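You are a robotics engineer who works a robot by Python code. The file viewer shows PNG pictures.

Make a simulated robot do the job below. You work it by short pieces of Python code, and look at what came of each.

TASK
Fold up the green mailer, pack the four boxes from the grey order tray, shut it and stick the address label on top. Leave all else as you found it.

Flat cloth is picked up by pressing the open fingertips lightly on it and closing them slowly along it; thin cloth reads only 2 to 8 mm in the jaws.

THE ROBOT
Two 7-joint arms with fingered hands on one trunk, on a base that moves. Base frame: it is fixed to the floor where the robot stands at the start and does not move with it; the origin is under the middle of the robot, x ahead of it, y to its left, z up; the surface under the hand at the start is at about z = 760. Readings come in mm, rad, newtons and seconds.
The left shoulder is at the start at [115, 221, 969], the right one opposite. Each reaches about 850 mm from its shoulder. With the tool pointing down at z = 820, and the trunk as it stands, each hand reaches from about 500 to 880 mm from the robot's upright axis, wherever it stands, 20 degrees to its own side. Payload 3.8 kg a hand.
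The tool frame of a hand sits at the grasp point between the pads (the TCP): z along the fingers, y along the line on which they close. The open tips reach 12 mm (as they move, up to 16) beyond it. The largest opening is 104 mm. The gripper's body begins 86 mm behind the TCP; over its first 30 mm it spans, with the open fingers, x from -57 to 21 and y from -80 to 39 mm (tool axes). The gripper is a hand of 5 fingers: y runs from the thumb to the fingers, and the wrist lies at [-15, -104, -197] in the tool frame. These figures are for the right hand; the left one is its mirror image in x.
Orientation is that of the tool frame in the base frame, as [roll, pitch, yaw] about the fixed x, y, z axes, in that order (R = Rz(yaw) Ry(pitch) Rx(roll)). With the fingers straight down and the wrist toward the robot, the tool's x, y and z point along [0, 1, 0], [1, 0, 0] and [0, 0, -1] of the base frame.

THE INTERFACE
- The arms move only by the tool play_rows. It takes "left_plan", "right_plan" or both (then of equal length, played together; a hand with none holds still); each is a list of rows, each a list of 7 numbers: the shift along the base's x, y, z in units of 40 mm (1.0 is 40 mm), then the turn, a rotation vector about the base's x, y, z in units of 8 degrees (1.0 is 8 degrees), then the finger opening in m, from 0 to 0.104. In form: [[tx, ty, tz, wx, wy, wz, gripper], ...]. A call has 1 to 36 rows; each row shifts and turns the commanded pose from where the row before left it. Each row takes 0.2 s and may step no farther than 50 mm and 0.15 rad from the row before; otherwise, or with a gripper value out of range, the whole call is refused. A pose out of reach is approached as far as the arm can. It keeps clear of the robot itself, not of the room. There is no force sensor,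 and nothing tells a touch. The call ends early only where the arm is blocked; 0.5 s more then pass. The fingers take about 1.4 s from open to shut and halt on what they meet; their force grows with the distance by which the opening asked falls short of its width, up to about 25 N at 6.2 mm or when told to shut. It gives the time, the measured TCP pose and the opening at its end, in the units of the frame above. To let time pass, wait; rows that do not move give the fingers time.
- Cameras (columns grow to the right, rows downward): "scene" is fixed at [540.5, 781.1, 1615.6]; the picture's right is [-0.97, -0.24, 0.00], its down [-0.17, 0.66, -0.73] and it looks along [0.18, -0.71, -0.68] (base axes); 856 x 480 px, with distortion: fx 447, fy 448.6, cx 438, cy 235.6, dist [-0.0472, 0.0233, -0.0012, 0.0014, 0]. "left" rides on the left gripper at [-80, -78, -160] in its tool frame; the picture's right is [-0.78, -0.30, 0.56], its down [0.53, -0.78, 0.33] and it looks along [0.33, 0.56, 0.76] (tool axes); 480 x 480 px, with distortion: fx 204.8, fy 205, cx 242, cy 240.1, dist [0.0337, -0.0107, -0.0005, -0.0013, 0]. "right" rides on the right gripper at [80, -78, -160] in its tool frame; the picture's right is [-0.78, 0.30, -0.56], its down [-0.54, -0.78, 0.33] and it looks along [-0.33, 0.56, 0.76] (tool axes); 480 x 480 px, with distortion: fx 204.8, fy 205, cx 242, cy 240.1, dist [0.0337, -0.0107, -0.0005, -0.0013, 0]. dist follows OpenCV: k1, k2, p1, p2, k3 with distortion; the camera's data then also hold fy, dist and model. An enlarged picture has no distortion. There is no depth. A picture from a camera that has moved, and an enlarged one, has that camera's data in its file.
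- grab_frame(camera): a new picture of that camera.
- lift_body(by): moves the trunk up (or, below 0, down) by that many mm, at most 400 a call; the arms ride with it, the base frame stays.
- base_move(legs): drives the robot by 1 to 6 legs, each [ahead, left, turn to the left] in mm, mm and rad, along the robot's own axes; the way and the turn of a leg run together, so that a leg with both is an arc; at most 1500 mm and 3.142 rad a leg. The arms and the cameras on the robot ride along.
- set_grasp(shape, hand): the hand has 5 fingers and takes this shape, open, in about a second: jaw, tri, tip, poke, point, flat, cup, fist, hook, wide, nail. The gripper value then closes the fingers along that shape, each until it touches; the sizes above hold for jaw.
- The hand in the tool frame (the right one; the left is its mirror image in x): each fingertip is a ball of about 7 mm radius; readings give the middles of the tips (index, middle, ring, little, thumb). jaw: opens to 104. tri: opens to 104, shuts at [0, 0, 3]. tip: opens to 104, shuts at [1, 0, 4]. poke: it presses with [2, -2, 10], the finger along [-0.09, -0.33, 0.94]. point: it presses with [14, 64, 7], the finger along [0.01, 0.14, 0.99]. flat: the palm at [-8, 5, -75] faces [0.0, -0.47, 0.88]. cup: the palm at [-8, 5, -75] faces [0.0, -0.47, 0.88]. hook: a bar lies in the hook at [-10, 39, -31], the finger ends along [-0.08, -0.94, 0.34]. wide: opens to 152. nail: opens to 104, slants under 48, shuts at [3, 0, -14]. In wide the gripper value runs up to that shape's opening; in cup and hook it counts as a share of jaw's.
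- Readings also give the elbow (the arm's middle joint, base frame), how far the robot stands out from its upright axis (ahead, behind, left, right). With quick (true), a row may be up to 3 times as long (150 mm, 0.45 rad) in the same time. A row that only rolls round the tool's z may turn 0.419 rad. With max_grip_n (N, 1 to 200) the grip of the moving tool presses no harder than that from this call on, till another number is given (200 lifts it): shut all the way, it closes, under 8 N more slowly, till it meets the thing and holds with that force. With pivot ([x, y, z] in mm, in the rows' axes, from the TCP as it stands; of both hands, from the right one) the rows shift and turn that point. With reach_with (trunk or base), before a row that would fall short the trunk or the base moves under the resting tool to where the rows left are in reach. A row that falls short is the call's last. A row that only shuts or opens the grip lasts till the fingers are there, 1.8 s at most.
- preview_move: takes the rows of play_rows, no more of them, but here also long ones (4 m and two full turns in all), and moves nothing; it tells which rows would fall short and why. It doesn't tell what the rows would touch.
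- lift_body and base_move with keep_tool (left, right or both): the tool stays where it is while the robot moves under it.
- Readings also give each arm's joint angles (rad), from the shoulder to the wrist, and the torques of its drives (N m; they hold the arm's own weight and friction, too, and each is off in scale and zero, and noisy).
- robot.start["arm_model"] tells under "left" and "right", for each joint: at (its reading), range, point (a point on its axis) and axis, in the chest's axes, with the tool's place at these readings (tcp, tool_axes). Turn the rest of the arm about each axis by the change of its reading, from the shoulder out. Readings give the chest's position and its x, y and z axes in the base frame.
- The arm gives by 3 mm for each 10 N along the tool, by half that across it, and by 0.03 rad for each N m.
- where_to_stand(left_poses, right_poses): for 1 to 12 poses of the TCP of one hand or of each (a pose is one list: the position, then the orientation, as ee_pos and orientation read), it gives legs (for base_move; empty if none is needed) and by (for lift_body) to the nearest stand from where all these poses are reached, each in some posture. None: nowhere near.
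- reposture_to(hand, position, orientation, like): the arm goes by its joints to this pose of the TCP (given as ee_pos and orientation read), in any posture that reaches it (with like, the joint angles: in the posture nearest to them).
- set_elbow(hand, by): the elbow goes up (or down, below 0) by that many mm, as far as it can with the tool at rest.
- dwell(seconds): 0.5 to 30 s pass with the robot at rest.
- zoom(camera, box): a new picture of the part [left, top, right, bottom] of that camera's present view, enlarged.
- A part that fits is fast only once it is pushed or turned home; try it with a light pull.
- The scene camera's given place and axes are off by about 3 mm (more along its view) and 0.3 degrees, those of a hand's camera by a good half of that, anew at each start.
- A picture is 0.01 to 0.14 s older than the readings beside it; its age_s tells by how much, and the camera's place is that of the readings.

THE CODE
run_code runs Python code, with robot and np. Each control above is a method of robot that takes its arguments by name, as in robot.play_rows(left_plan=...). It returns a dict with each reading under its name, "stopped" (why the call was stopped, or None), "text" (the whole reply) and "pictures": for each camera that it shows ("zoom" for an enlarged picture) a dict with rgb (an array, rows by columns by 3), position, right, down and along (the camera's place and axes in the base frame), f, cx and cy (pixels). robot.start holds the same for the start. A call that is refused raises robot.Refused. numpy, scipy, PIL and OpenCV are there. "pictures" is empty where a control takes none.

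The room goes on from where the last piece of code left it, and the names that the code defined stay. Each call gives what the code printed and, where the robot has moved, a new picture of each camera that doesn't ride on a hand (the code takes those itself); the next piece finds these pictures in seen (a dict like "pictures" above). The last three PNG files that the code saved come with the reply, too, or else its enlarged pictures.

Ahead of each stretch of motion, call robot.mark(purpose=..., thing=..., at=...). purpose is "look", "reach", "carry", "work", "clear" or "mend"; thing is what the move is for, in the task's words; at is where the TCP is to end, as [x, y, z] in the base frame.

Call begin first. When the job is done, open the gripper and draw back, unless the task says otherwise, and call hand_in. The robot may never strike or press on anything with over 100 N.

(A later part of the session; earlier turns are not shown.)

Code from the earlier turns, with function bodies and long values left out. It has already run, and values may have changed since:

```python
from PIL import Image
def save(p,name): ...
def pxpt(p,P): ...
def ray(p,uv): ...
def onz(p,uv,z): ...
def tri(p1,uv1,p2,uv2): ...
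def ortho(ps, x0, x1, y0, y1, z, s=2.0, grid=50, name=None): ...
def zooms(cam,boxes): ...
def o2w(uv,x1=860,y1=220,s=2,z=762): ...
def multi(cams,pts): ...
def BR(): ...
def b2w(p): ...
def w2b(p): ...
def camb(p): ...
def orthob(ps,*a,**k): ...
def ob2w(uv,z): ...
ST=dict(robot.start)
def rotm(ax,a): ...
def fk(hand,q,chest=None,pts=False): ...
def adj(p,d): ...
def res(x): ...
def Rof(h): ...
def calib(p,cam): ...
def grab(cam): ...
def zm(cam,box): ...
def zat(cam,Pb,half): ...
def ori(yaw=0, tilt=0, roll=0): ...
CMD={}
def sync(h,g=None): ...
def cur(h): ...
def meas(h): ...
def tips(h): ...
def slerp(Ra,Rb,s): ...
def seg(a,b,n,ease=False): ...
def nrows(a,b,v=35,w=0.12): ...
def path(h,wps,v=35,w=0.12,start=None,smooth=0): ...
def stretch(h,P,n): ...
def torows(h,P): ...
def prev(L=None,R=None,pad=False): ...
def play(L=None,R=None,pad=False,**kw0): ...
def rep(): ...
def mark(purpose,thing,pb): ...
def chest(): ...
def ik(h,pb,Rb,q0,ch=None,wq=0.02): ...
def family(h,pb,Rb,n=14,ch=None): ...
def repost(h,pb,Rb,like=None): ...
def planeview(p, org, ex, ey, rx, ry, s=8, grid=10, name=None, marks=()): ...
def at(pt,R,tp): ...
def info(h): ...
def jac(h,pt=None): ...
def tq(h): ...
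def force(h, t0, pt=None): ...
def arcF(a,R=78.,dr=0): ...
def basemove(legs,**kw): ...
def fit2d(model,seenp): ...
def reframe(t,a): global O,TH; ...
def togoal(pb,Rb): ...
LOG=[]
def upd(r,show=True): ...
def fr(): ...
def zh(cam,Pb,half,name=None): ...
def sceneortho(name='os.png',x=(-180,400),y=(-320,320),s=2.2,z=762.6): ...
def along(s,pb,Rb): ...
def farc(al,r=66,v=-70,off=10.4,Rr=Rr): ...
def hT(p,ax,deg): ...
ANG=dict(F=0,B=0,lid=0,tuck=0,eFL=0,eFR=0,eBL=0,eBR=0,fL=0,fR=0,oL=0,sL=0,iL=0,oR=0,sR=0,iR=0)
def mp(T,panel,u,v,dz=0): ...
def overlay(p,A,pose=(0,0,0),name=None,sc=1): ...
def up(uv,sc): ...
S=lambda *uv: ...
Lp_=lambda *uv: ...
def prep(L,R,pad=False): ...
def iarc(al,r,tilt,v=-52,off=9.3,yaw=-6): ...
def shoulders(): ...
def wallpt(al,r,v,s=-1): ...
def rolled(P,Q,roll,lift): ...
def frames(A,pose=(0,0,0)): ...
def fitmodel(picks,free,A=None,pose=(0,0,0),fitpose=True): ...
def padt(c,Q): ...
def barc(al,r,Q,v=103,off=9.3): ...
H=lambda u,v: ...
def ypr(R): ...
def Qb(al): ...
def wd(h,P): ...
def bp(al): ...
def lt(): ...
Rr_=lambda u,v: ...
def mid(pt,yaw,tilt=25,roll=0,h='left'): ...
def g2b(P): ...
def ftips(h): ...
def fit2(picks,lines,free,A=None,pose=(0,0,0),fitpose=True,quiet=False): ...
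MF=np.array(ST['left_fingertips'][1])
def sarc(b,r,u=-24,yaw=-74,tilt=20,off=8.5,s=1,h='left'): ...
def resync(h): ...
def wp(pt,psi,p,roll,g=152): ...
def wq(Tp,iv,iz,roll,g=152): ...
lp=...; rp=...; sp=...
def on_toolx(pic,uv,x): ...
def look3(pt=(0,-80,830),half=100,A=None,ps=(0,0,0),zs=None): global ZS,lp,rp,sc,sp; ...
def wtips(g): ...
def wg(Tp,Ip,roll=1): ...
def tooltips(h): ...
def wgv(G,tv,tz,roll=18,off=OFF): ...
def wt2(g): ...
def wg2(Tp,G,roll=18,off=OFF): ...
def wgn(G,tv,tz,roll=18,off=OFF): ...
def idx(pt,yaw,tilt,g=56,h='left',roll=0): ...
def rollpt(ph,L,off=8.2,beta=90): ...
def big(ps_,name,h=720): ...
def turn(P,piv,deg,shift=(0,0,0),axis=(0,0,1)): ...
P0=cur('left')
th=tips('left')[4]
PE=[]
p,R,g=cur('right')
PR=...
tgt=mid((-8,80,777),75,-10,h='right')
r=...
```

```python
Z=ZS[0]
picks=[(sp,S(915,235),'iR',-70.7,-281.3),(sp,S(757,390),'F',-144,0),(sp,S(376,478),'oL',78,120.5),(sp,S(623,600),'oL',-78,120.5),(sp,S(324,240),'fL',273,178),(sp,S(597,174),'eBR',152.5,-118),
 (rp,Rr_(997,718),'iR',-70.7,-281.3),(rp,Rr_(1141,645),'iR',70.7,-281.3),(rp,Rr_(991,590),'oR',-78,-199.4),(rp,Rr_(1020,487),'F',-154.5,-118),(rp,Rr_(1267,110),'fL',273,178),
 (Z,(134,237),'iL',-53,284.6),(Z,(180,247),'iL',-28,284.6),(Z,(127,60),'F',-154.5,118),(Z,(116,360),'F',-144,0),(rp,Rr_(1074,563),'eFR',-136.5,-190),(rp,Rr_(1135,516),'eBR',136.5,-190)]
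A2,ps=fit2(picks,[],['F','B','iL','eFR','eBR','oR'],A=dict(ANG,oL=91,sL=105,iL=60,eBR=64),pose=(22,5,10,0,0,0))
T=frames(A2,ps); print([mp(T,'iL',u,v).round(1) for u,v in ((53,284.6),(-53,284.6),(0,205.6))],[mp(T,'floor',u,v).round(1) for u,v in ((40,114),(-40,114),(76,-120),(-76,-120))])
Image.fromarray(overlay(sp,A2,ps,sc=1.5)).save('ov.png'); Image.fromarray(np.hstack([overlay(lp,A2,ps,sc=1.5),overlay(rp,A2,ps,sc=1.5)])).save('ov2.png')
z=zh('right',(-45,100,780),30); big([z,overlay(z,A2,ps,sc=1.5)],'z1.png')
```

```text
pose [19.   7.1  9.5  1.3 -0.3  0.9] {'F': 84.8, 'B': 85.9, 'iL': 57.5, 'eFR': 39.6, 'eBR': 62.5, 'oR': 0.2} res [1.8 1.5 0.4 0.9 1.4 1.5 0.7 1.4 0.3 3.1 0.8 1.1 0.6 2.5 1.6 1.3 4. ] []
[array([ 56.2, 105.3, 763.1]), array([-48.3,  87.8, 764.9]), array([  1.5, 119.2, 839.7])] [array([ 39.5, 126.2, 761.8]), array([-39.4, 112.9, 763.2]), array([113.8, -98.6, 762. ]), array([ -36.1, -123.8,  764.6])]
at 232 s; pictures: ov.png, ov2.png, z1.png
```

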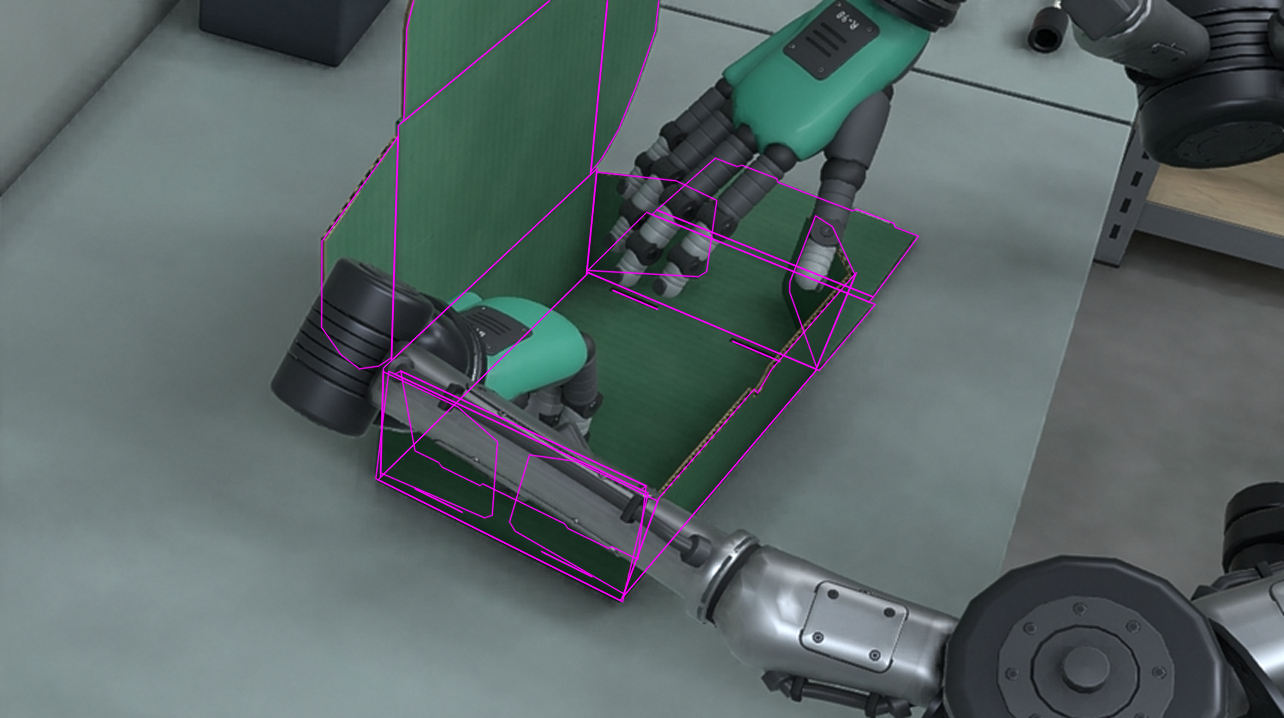

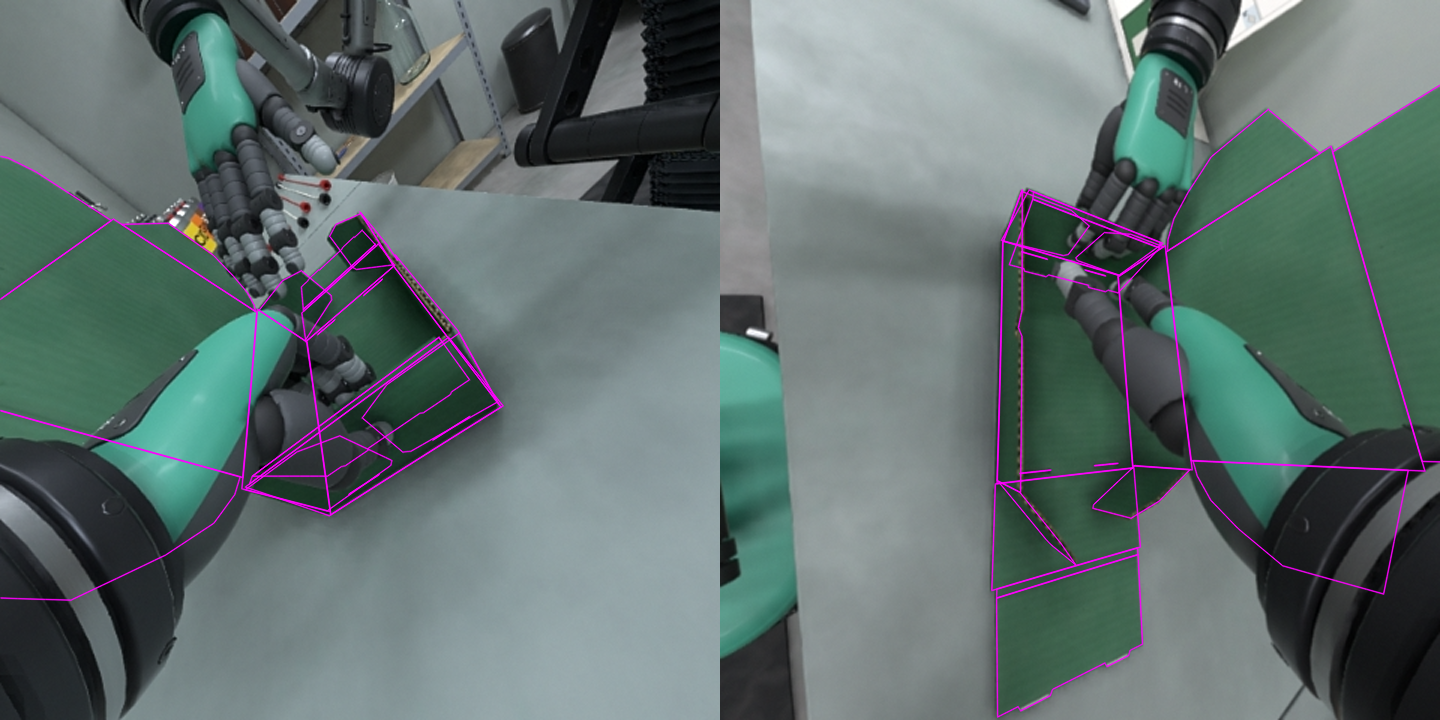

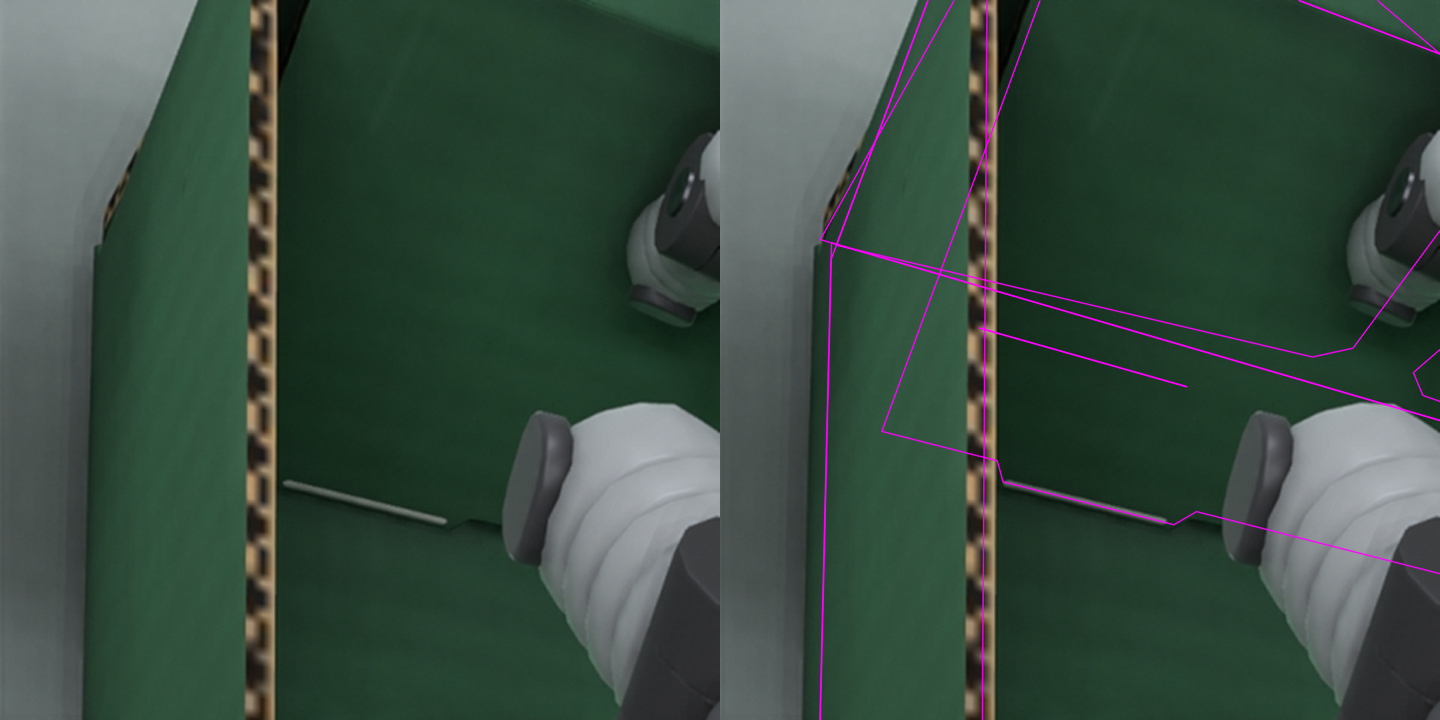

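```python
reframe((19,7.1),np.radians(9.5)); ANG.update(F=85,B=86,oL=91,sL=105,iL=57,eFR=40,eBR=62)
sync('right',0.104); sync('left',0.0); print(tips('left').round(0)); print(tips('right').round(0))
MF=np.array([11.6,103.6,-18.3])
PR=path('right',[mid((-10,35,850),90,-10,h='right')+(25,),mid((-15,62,790),104,-10,h='right')+(22,),mid((-15,84,777),105,-10,h='right')+(12,)],w=0.14,smooth=1)
PP=path('right',[mid((-15,109,777),105,-10,h='right')+(6,)],start=PR[-1])
FT=np.array(ST['right_fingertips'])
for P in PR: print((P[0]+FT@P[1].T).round(0)[[1,3,4]].tolist())
r=prev(None,PR+PP)
if 'fall short' not in r['text']:
    mark('reach','green mailer: left inner wall',PR[-1][0]); r=play(None,PR)
    print(tips('right').round(0))
    mark('work','green mailer: left inner wall',PP[-1][0]); r=play([cur('left')]*len(PP),PP,max_grip_n=5)
    print(tips('right').round(0)); print(tips('left').round(0)); print([l for l in r['text'].split('\n') if 'click' in l.lower() or 'hear' in l.lower()])
    look3((0,20,830),130,A=dict(ANG,sL=90,iL=90),zs=[('right',(-30,110,780),50)])
```

```text
frame [ 474.  -207.6    0. ] -24.6 edge [array([-213.,  -93.,  760.]), array([-272.,  201.,  760.])]
[[-20. 102. 819.]
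 [ -1. 101. 820.]
 [ 14. 101. 821.]
 [ 30. 106. 833.]
 [-13. 126. 815.]]
[[-24.  18. 890.]
 [ -0.  15. 884.]
 [ 14.  -1. 890.]
 [ 25. -28. 904.]
 [-79.   0. 918.]]
[[-2.0, 22.0, 876.0], [29.0, -18.0, 896.0], [-79.0, -2.0, 910.0]]
[[-4.0, 28.0, 867.0], [31.0, -8.0, 888.0], [-77.0, -5.0, 902.0]]
[[-7.0, 32.0, 859.0], [32.0, 1.0, 880.0], [-76.0, -9.0, 893.0]]
[[-9.0, 36.0, 848.0], [33.0, 10.0, 869.0], [-74.0, -12.0, 884.0]]
[[-11.0, 42.0, 835.0], [33.0, 19.0, 856.0], [-71.0, -10.0, 870.0]]
[[-13.0, 49.0, 820.0], [33.0, 29.0, 841.0], [-69.0, -7.0, 855.0]]
[[-14.0, 56.0, 805.0], [33.0, 38.0, 826.0], [-67.0, -4.0, 840.0]]
[[-15.0, 62.0, 793.0], [33.0, 47.0, 814.0], [-65.0, 0.0, 828.0]]
[[-15.0, 69.0, 786.0], [33.0, 55.0, 807.0], [-64.0, 6.0, 821.0]]
[[-15.0, 77.0, 781.0], [33.0, 62.0, 802.0], [-64.0, 13.0, 817.0]]
[[-15.0, 84.0, 777.0], [33.0, 70.0, 798.0], [-63.0, 20.0, 812.0]]
preview 16 rows: every row is in reach
right fingertips at the last pose, as now bent (base frame): [[480.0, -107.0, 775.0], [505.0, -102.0, 769.0], [524.0, -113.0, 776.0], [543.0, -135.0, 791.0], [434.0, -139.0, 805.0]]
t 234.9
  left [-11.8 116.6 818.9] err [ 0.   0.2 -0.3] [0. 0. 0.] w 11.4 q [ 1.19  0.56 -0.92  1.1   1.9  -1.62 -1.52] elbow [-311.  270.  978.]
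  right [ -1.2 -21.  777.9] err [-2.2 -0.4  0.9] [-0.2 -0.1  0.1] w 96.1 q [ 0.91  0.23 -0.72  1.49  0.97 -1.57 -0.79] elbow [-159. -338.  899.]
[[-39.  71. 784.]
 [-18.  85. 778.]
 [  4.  83. 784.]
 [ 30.  71. 801.]
 [-57.  30. 814.]]
t 236.4
  left [-11.1 119.7 820.9] err [0.7 3.3 1.7] [0.3 0.  0.1] w 13.5 q [ 1.19  0.56 -0.91  1.09  1.9  -1.62 -1.52] elbow [-311.  271.  978.]
  right [9.000e-01 7.000e-01 7.784e+02] err [-0.1 -3.7  1.4] [ 0.9 -0.1 -0.1] w 96.1 q [ 0.97  0.21 -0.78  1.42  1.02 -1.51 -0.77] elbow [-152. -330.  910.]
[[-36.  93. 786.]
 [-17. 102. 777.]
 [  7. 103. 784.]
 [ 33.  92. 803.]
 [-54.  52. 816.]]
[[-17. 110. 820.]
 [ -1. 105. 820.]
 [ 15. 106. 824.]
 [ 30. 106. 836.]
 [-10. 137. 812.]]
[]
at 239 s; pictures: scene, ov.png, ov2.png, z1.png
```

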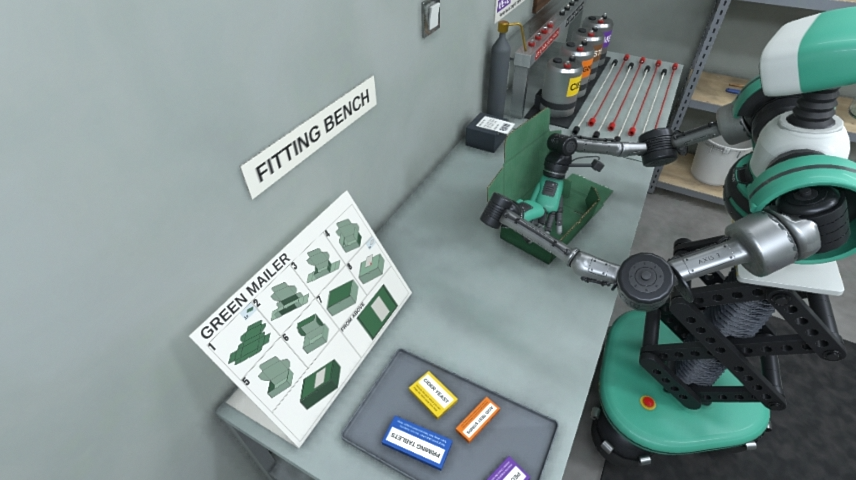

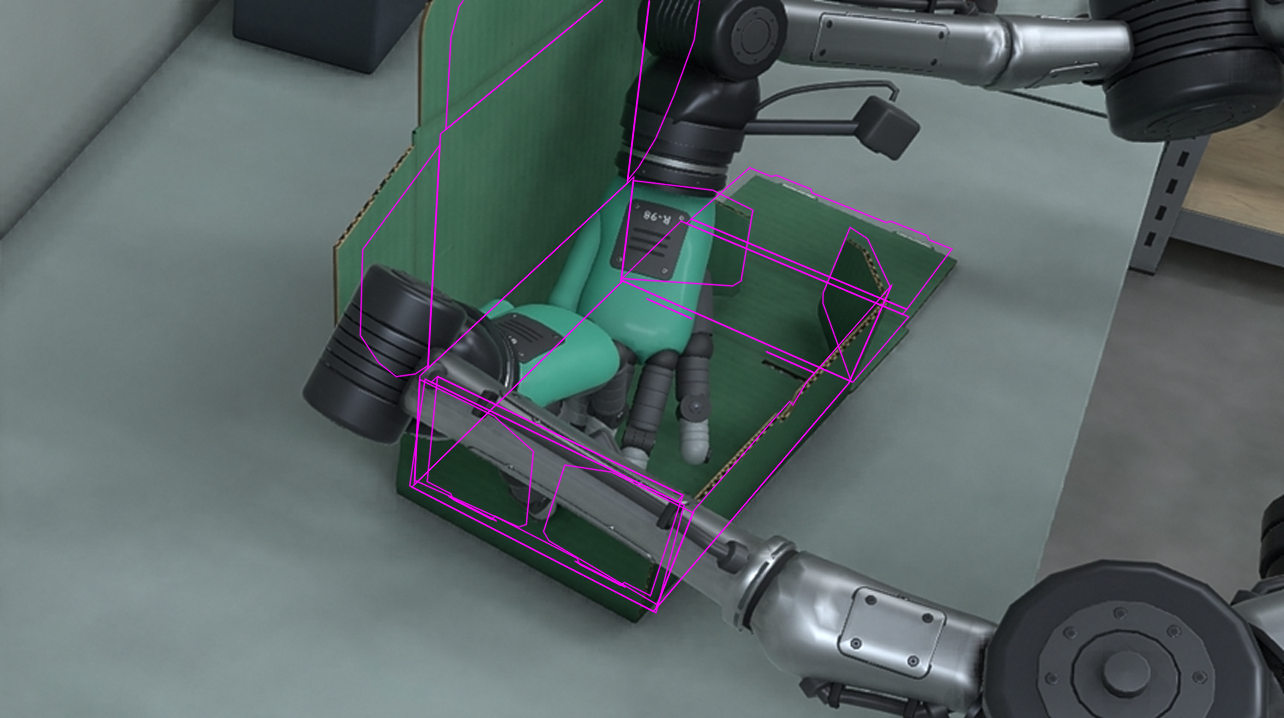

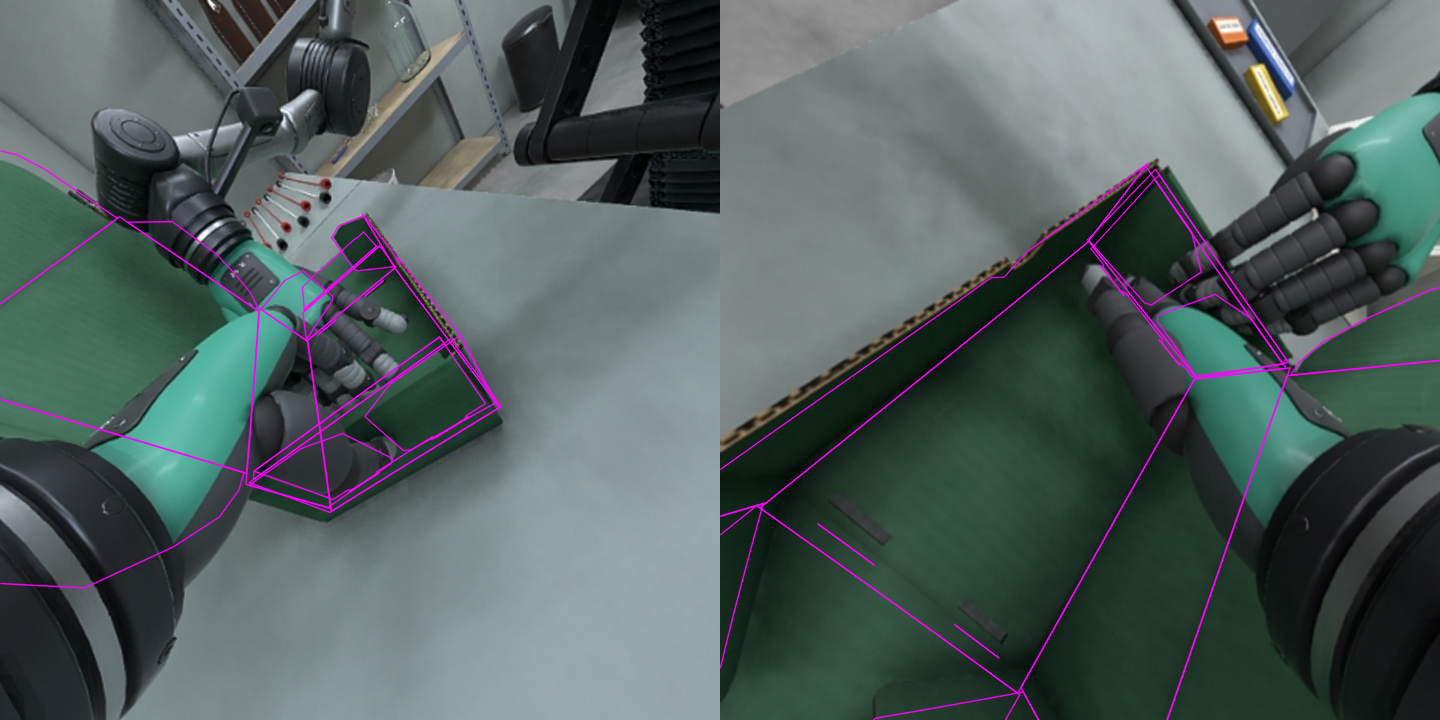

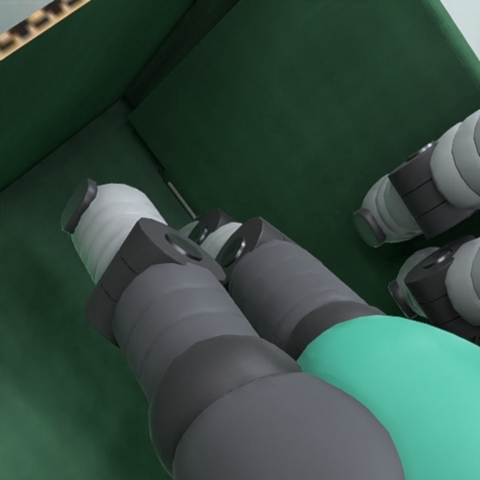

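```python
r=robot.preview_move(left_plan=[[0,0,0,0,0,0,0]]); 
za=zh('right',(-55,118,768),22); zb=zh('right',(-72,128,835),25); zc=zh('left',(-72,128,835),25); zd=zh('left',(-20,128,835),50)
big([za,zb],'z1.png'); big([zc,zd],'z2.png')
picks=[(sp,S(955,261),'iR',-70.7,-281.3),(sp,S(785,417),'F',-144,0),(sp,S(398,491),'oL',78,120.5),(sp,S(636,621),'oL',-78,120.5),(sp,S(335,246),'fL',273,178),(sp,S(757,178),'iR',70.7,-281.3),
 (lp,S(502,421),'oL',-78,120.5),(lp,S(327,521),'oL',78,120.5),(rp,Rr_(1157,161),'F',-154.5,118),(rp,Rr_(833,498),'floor',-56,-114),(rp,Rr_(887,541),'floor',-25,-114),(rp,Rr_(962,603),'floor',25,-114),(rp,Rr_(1004,638),'floor',56,-114),
 (ZS[0],(130,120),'iL',-70.7,281.3),(ZS[0],(168,182),'iL',-53,284.6)]
A2,ps=fit2(picks,[],['F','B','iL','oL'],A=dict(ANG,oL=91,sL=105,iL=65),pose=(0,12,0,0,0,0))
T=frames(A2,ps); print([mp(T,'iL',u,v).round(1) for u,v in ((53,284.6),(-53,284.6),(0,205.6))],[mp(T,'floor',u,v).round(1) for u,v in ((40,114),(-40,114),(76,-120),(-76,-120))])
Image.fromarray(np.hstack([overlay(lp,A2,ps,sc=1.5),overlay(rp,A2,ps,sc=1.5)])).save('ov2.png')
for e in LOG[-4:]: print(e['time_s'],np.round(e['left_joint torques'],2),np.round(e['right_joint torques'],2))
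```

```text
pose [ 0.6  8.2 -1.8 -0.8  0.   0.3] {'F': 83.1, 'B': 84.4, 'iL': 74.9, 'oL': 105.6} res [1.2 0.1 1.2 1.2 0.5 0.8 1.3 0.7 0.2 0.8 0.2 0.4 0.7 0.4 0.2] []
[array([ 57.2, 121.5, 757.3]), array([-48.8, 124.8, 757.9]), array([  4. , 102.1, 833.7])] [array([ 44.1, 120.9, 760.6]), array([-35.8, 123.4, 761.1]), array([  72.8, -114.1,  760.4]), array([ -79.1, -109.4,  761.3])]
231.3 [16.69  2.18  6.43  3.72  1.2   0.02  0.08] [13.22 -0.08  3.92  4.5  -0.09  0.86  0.04]
232.2 [17.08  1.63  6.44  3.64  1.16 -0.08  0.06] [14.2  -0.58  3.8   4.61 -0.1   0.92  0.04]
234.9 [17.68  0.8   6.34  4.21  1.61 -0.04  0.04] [16.55 -1.35  4.33  6.02  0.43  0.8   0.03]
236.4 [14.99 -4.95  4.98  5.67  2.44  0.34  0.1 ] [16.76 -5.19  2.45  5.7   0.76  2.51  0.11]
at 241 s; pictures: scene, z1.png, z2.png, ov2.png
```

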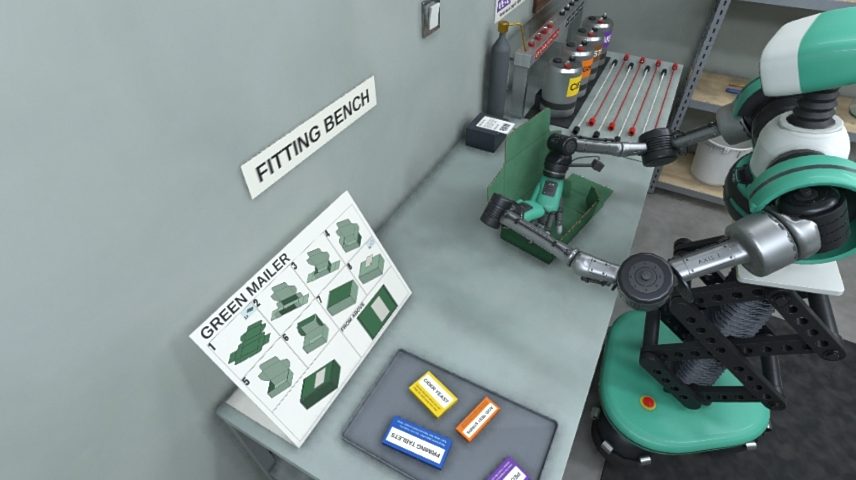

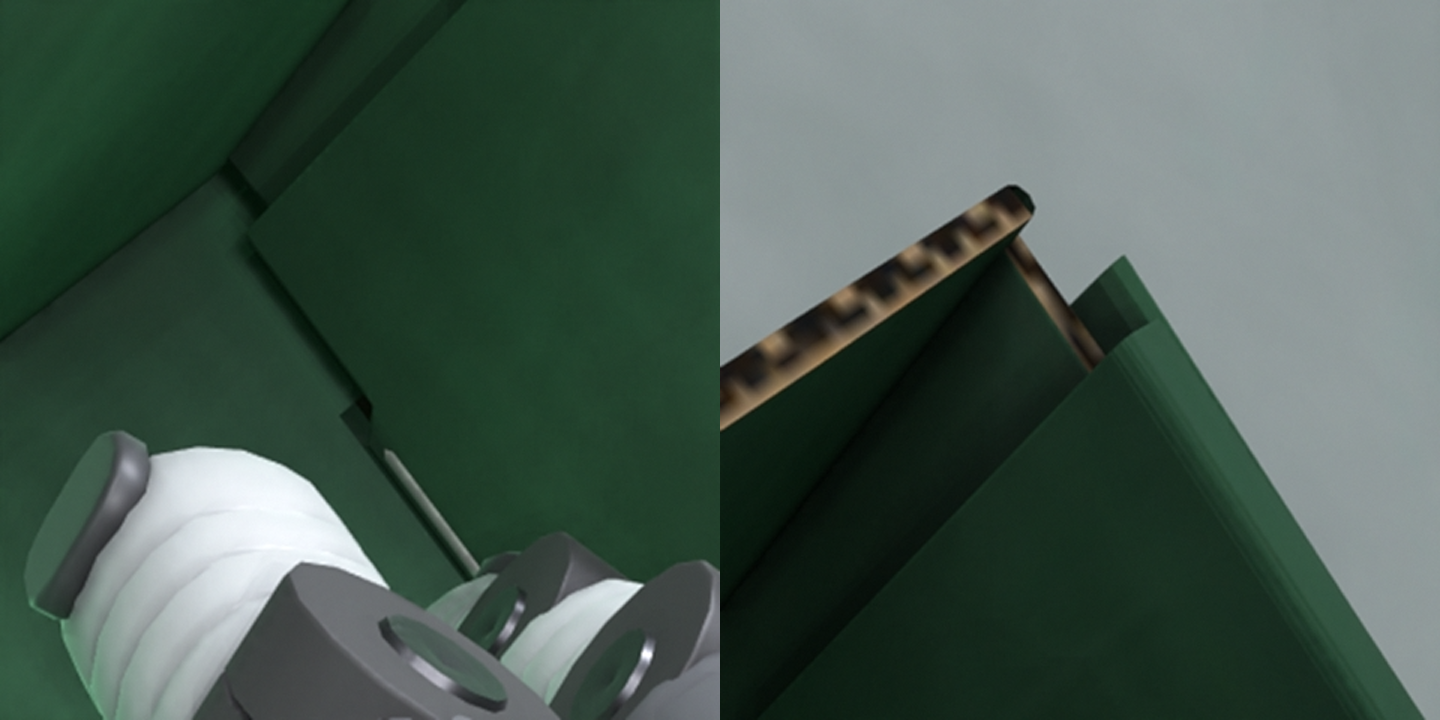

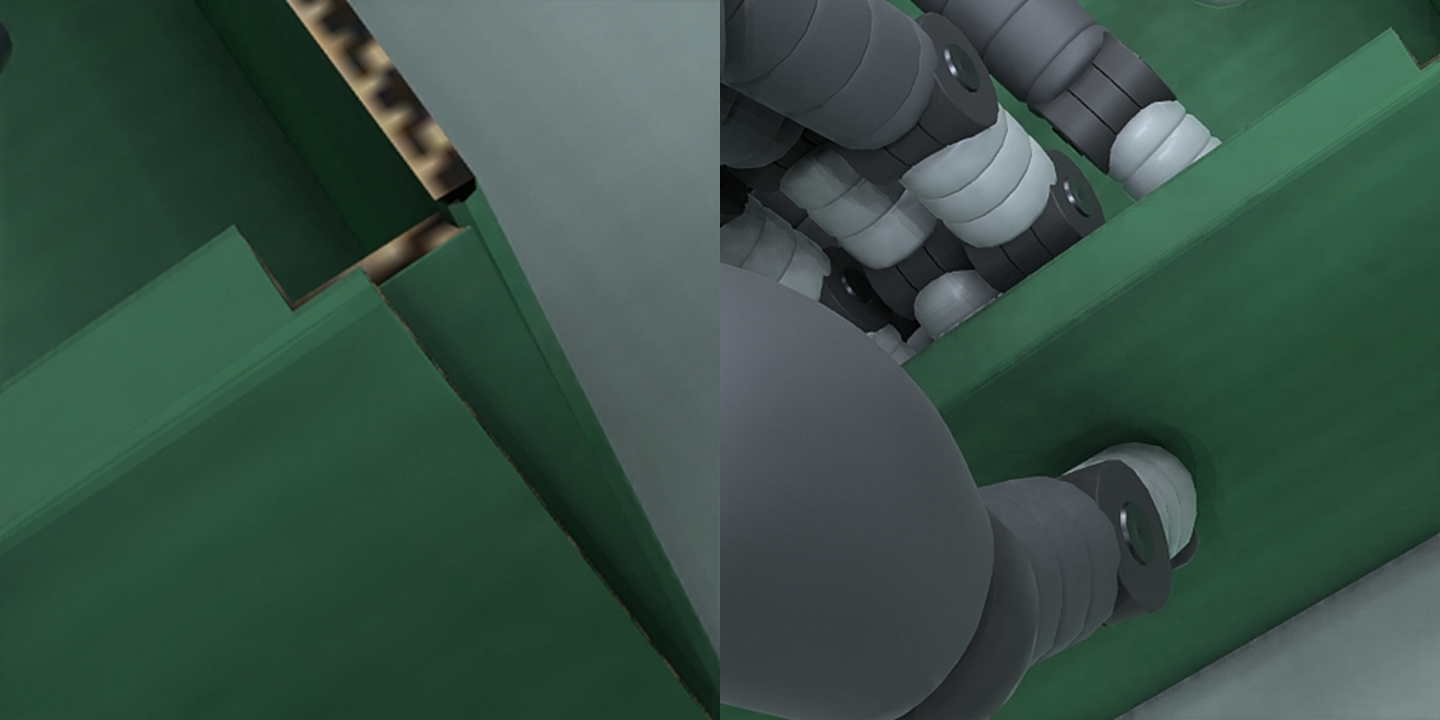

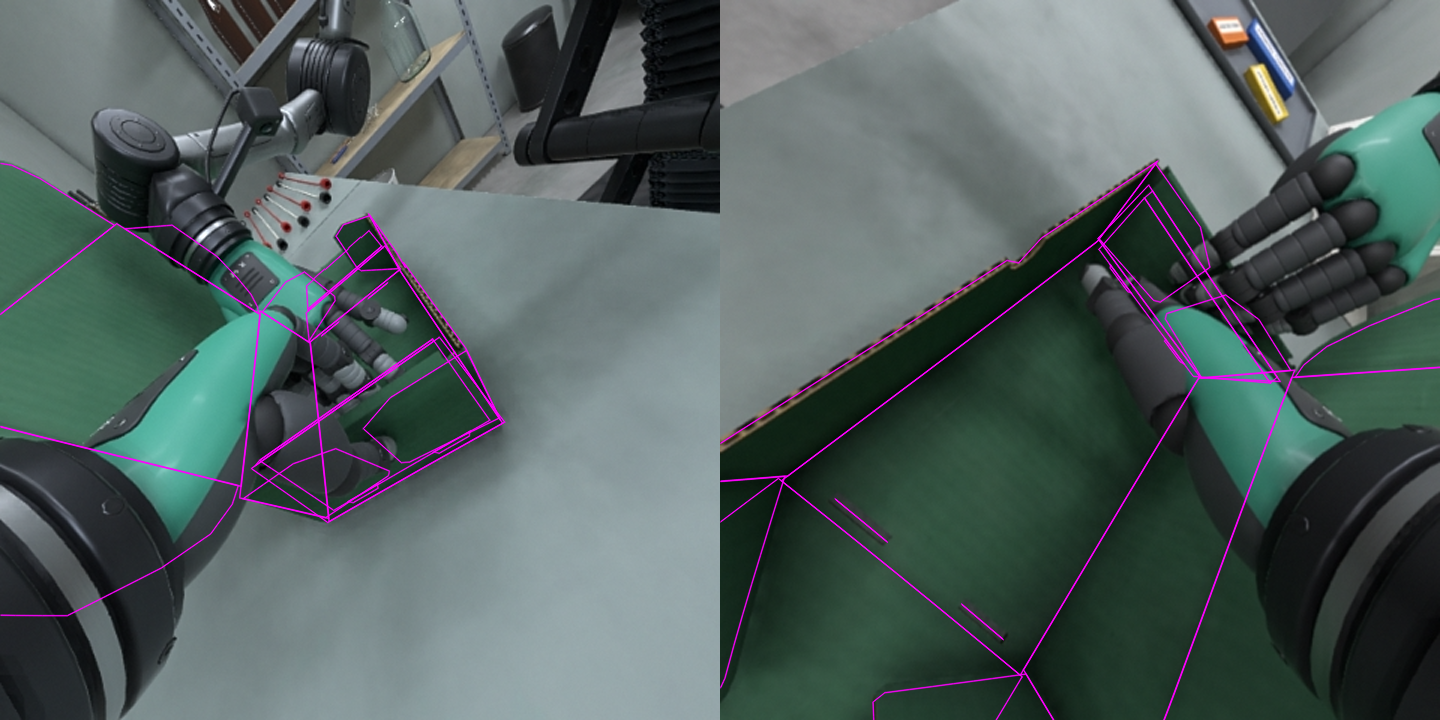

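```python
pl,Rl,_=cur('left'); pr,Rr,_=cur('right')
L=[(pl+[0,1,-d],Rl,0) for d in (0,1,3,4.5)]; R=[(pr+[0,0,-d],Rr,104) for d in (1.5,3,4.5,6)]
mark('work','green mailer: left tabs into their slots',L[-1][0]); r=play(L,R,max_grip_n=200)
print(r['text'][:120], '...', r['text'][-350:]); print(tips('right').round(0)); print(tips('left').round(0))
za=zh('right',(-55,120,768),22); zb=zh('right',(-72,128,835),25); big([za,zb],'z1.png')
```

```text
t 242.0
  left [-13.4 120.6 818.4] err [-1.6  3.2  3.7] [ 0.1 -0.2  0.1] w 10.2 q [ 1.19  0.56 -0.91  1.09  1.9  -1.62 -1.54] elbow [-313.  273.  975.]
  right [  1.7   1.3 771.9] err [ 0.7 -3.1  0.9] [0.3 0.  0.2] w 96.1 q [ 0.97  0.2  -0.79  1.4   1.01 -1.5  -0.78] elbow [-150. -325.  913.]
time_s: 242.0
left_ee_pos: [512.1, -92.3, 818.4]
left_orientation: [2.888, 0.021, -0.519]
left_width: 10.2
left_shape: j ... z of: [1.396, -4.363]
right joints allow a turn about the tool's z of: [2.443, -1.047]
trunk travel left (down, up): [-185.0, 271.0]
robot x, y, heading: [-41.0, -145.1, -0.155]
stands out: [662.0, 384.0, 433.0, 345.0]
chest position: [-14.7, -145.1, 1118.8]
chest axes: [[0.9701, -0.1499, -0.1909], [0.1529, 0.9882, 0.0009], [0.1886, -0.03, 0.9816]]
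[[-36.  93. 779.]
 [-16. 108. 774.]
 [  8. 106. 779.]
 [ 33.  93. 796.]
 [-53.  52. 809.]]
[[-20. 111. 817.]
 [ -3. 111. 818.]
 [ 13. 111. 821.]
 [ 29. 105. 834.]
 [-13. 131. 814.]]
at 242 s; pictures: scene, z1.png
```

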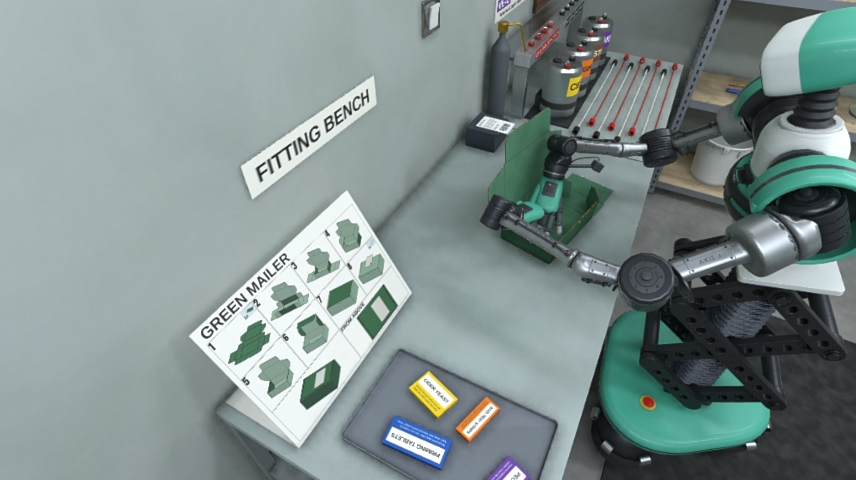

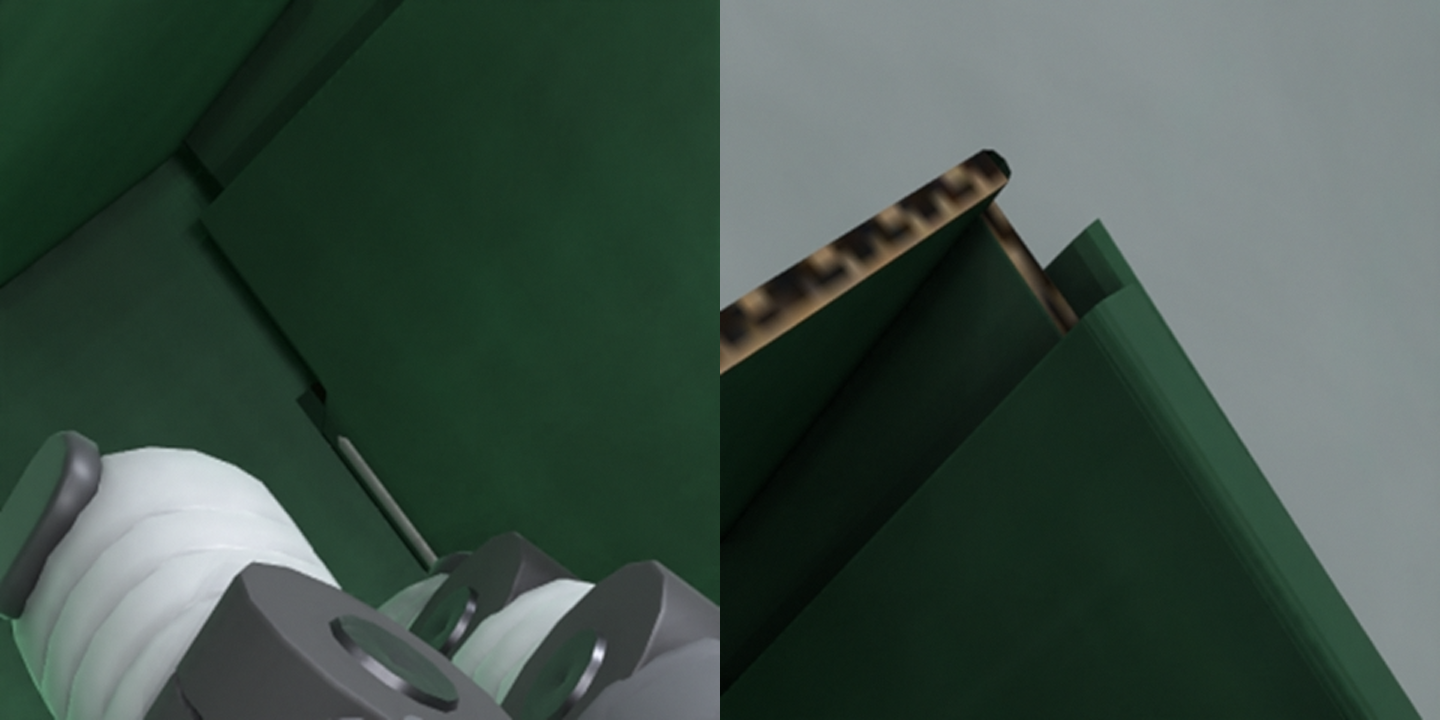

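```python
pl,Rl,_=cur('left'); pr,Rr,_=cur('right')
L=[(pl+[0,1,2],Rl,0),(pl+[0,3,4],Rl,0),(pl+[0,4,5],Rl,12),(pl+[0,4,5],Rl,24),(pl+[0,4,5],Rl,26)]
R=[(pr+d,Rr,104) for d in ([0,-6,1],[0,-16,5],[1,-28,12],[2,-38,20],[3,-44,26])]
mark('clear','green mailer: left wall',L[-1][0]); r=play(L,R)
print(tips('right').round(0)); print(tips('left').round(0))
look3((0,20,830),130,A=dict(ANG,oL=90,sL=90,iL=90),ps=(0,6,0))
za=zh('right',(-45,120,768),30); zb=zh('left',(-50,122,835),45); big([za,zb],'z1.png')
```

```text
t 243.6
  left [-12.3 119.9 819. ] err [-0.5 -1.5 -0.7] [-0.2 -0.  -0.1] w 27.3 q [ 1.19  0.56 -0.91  1.09  1.91 -1.62 -1.53] elbow [-310.  272.  978.]
  right [  3.  -39.4 796.9] err [-1.   0.3 -0.1] [-0.1  0.  -0. ] w 96.1 q [ 0.95  0.31 -0.74  1.54  1.06 -1.58 -0.76] elbow [-149. -359.  912.]
[[-34.  53. 803.]
 [-14.  64. 794.]
 [ 10.  66. 803.]
 [ 35.  52. 820.]
 [-52.  12. 833.]]
[[-20. 100. 821.]
 [ -3. 100. 820.]
 [ 12.  99. 824.]
 [ 29.  98. 836.]
 [-11. 140. 812.]]
at 244 s; pictures: scene, ov.png, ov2.png, z1.png
```

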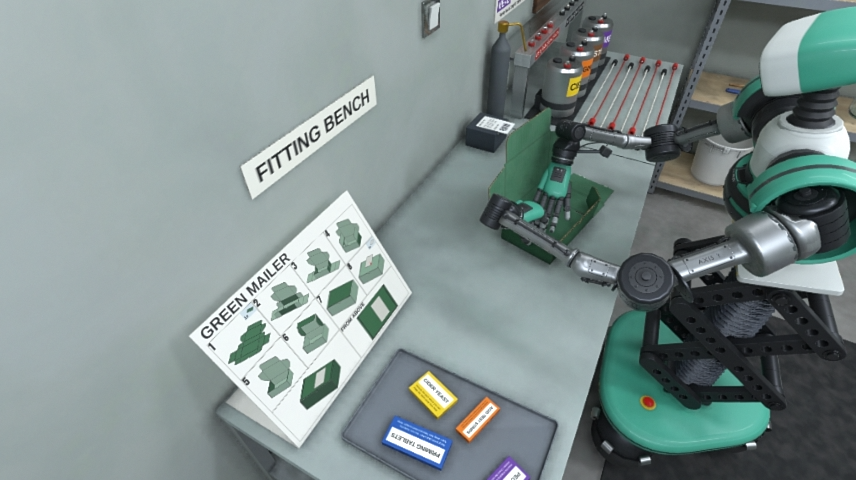

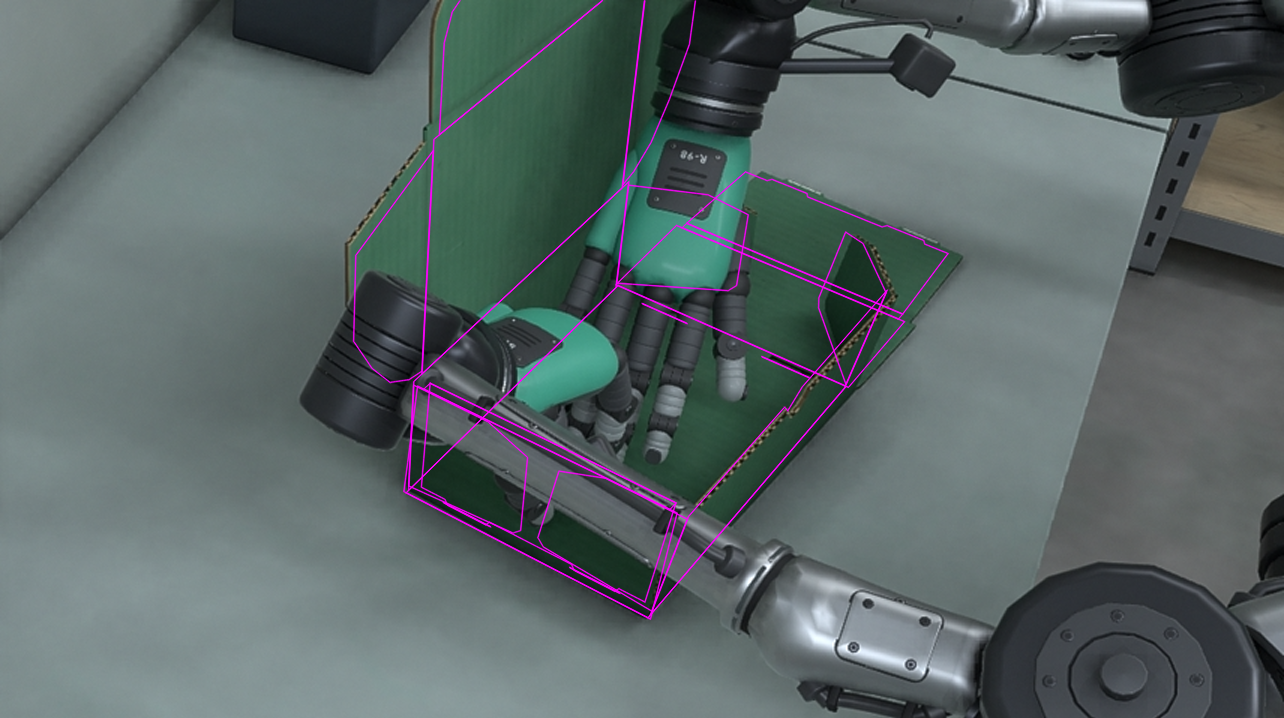

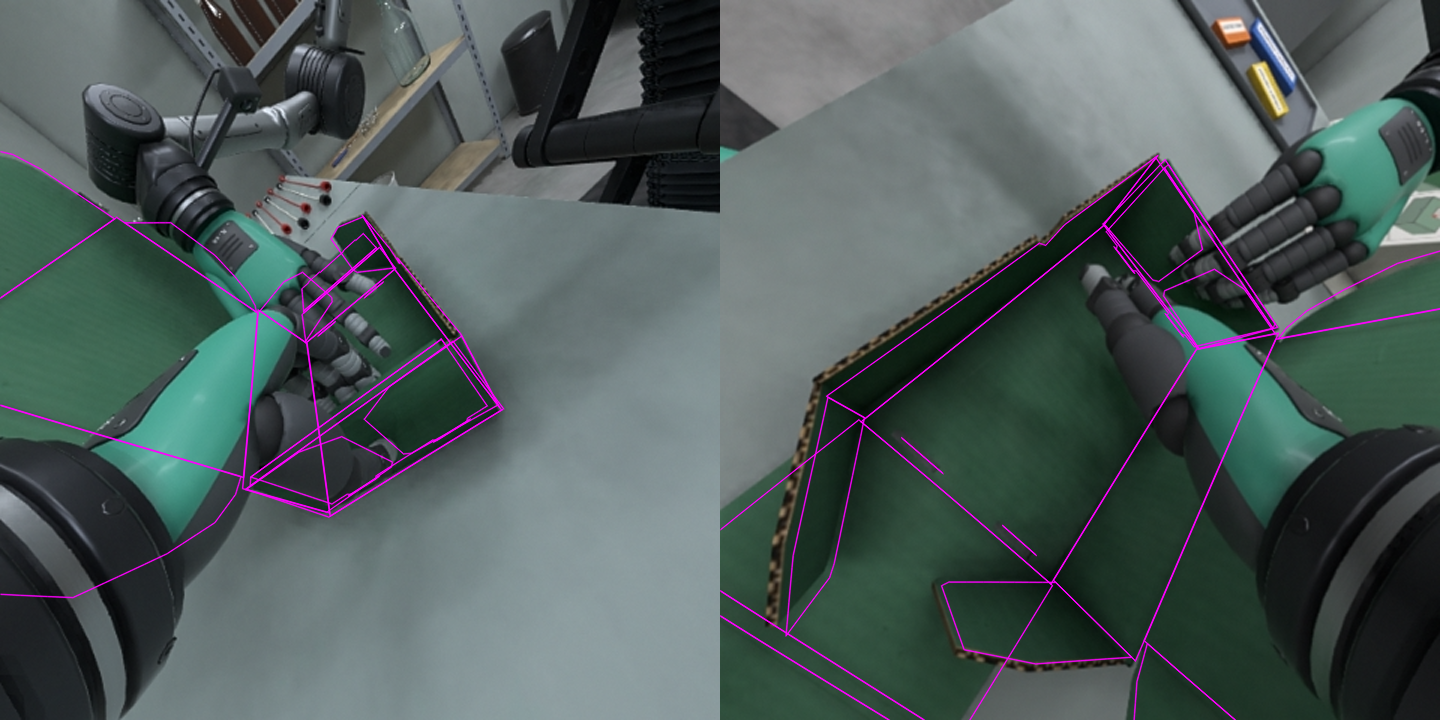

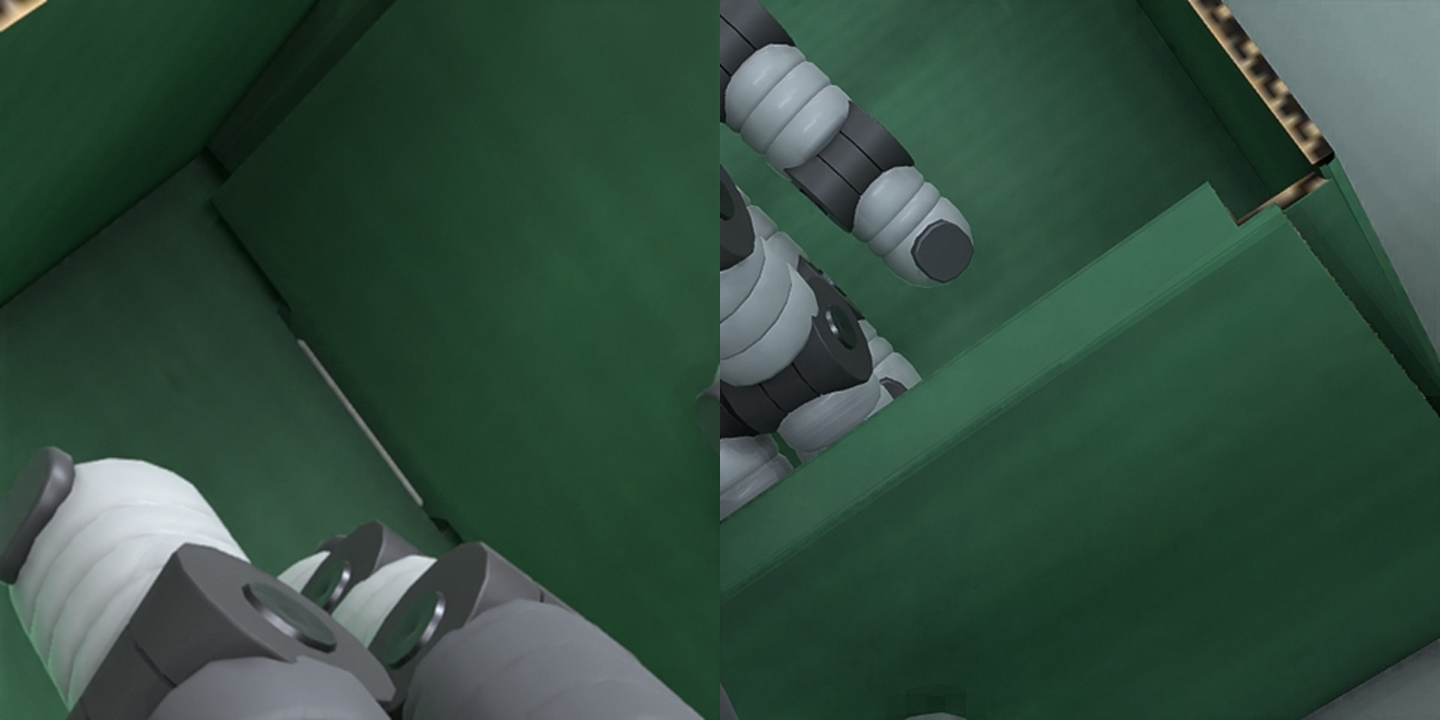

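```python
print(set().union(*[set(e) for e in LOG])-set(LOG[0]))
picks=[(sp,S(962,258),'iR',-70.7,-281.3),(sp,S(793,414),'F',-144,0),(sp,S(404,491),'oL',78,120.5),(sp,S(647,618),'oL',-78,120.5),(sp,S(346,244),'fL',273,178),(sp,S(763,173),'iR',70.7,-281.3),
 (lp,S(501,411),'oL',-78,120.5),(rp,Rr_(1158,156),'F',-154.5,118),(rp,Rr_(816,381),'F',-154.5,-118),(rp,Rr_(1133,662),'eBR',152.5,-118),(rp,Rr_(957,654),'eBR',136.5,-190),(rp,Rr_(771,626),'eFR',-136.5,-190),
 (za,(215/1.5,203/1.5),'iL',-70.7,281.3),(za,(207/1.5,152/1.5),'floor',-75.3,116.8,1.2),(zb,((1210-720)/1.5,183/1.5),'sL',-74,205.6,-1.2),(zb,((1280-720)/1.5,207/1.5),'oL',-78,199.4)]
A2,ps=fit2(picks,[],['F','B','oL','eBR','eFR'],A=dict(ANG,oL=90,sL=92,iL=86),pose=(0,6,0))
Image.fromarray(overlay(sp,A2,ps,sc=1.5)).save('ov.png'); Image.fromarray(np.hstack([overlay(lp,A2,ps,sc=1.5),overlay(rp,A2,ps,sc=1.5)])).save('ov2.png')
```

```text
set()
pose [-1.5  5.  -1.5] {'F': 84.0, 'B': 84.2, 'oL': 90.9, 'eBR': 61.6, 'eFR': 41.3} res [1.3 1.3 2.2 0.6 1.4 2.7 0.4 0.6 0.4 3.8 1.  0.8 1.5 1.9 1.  0.7] []
at 244 s; pictures: ov.png, ov2.png
```

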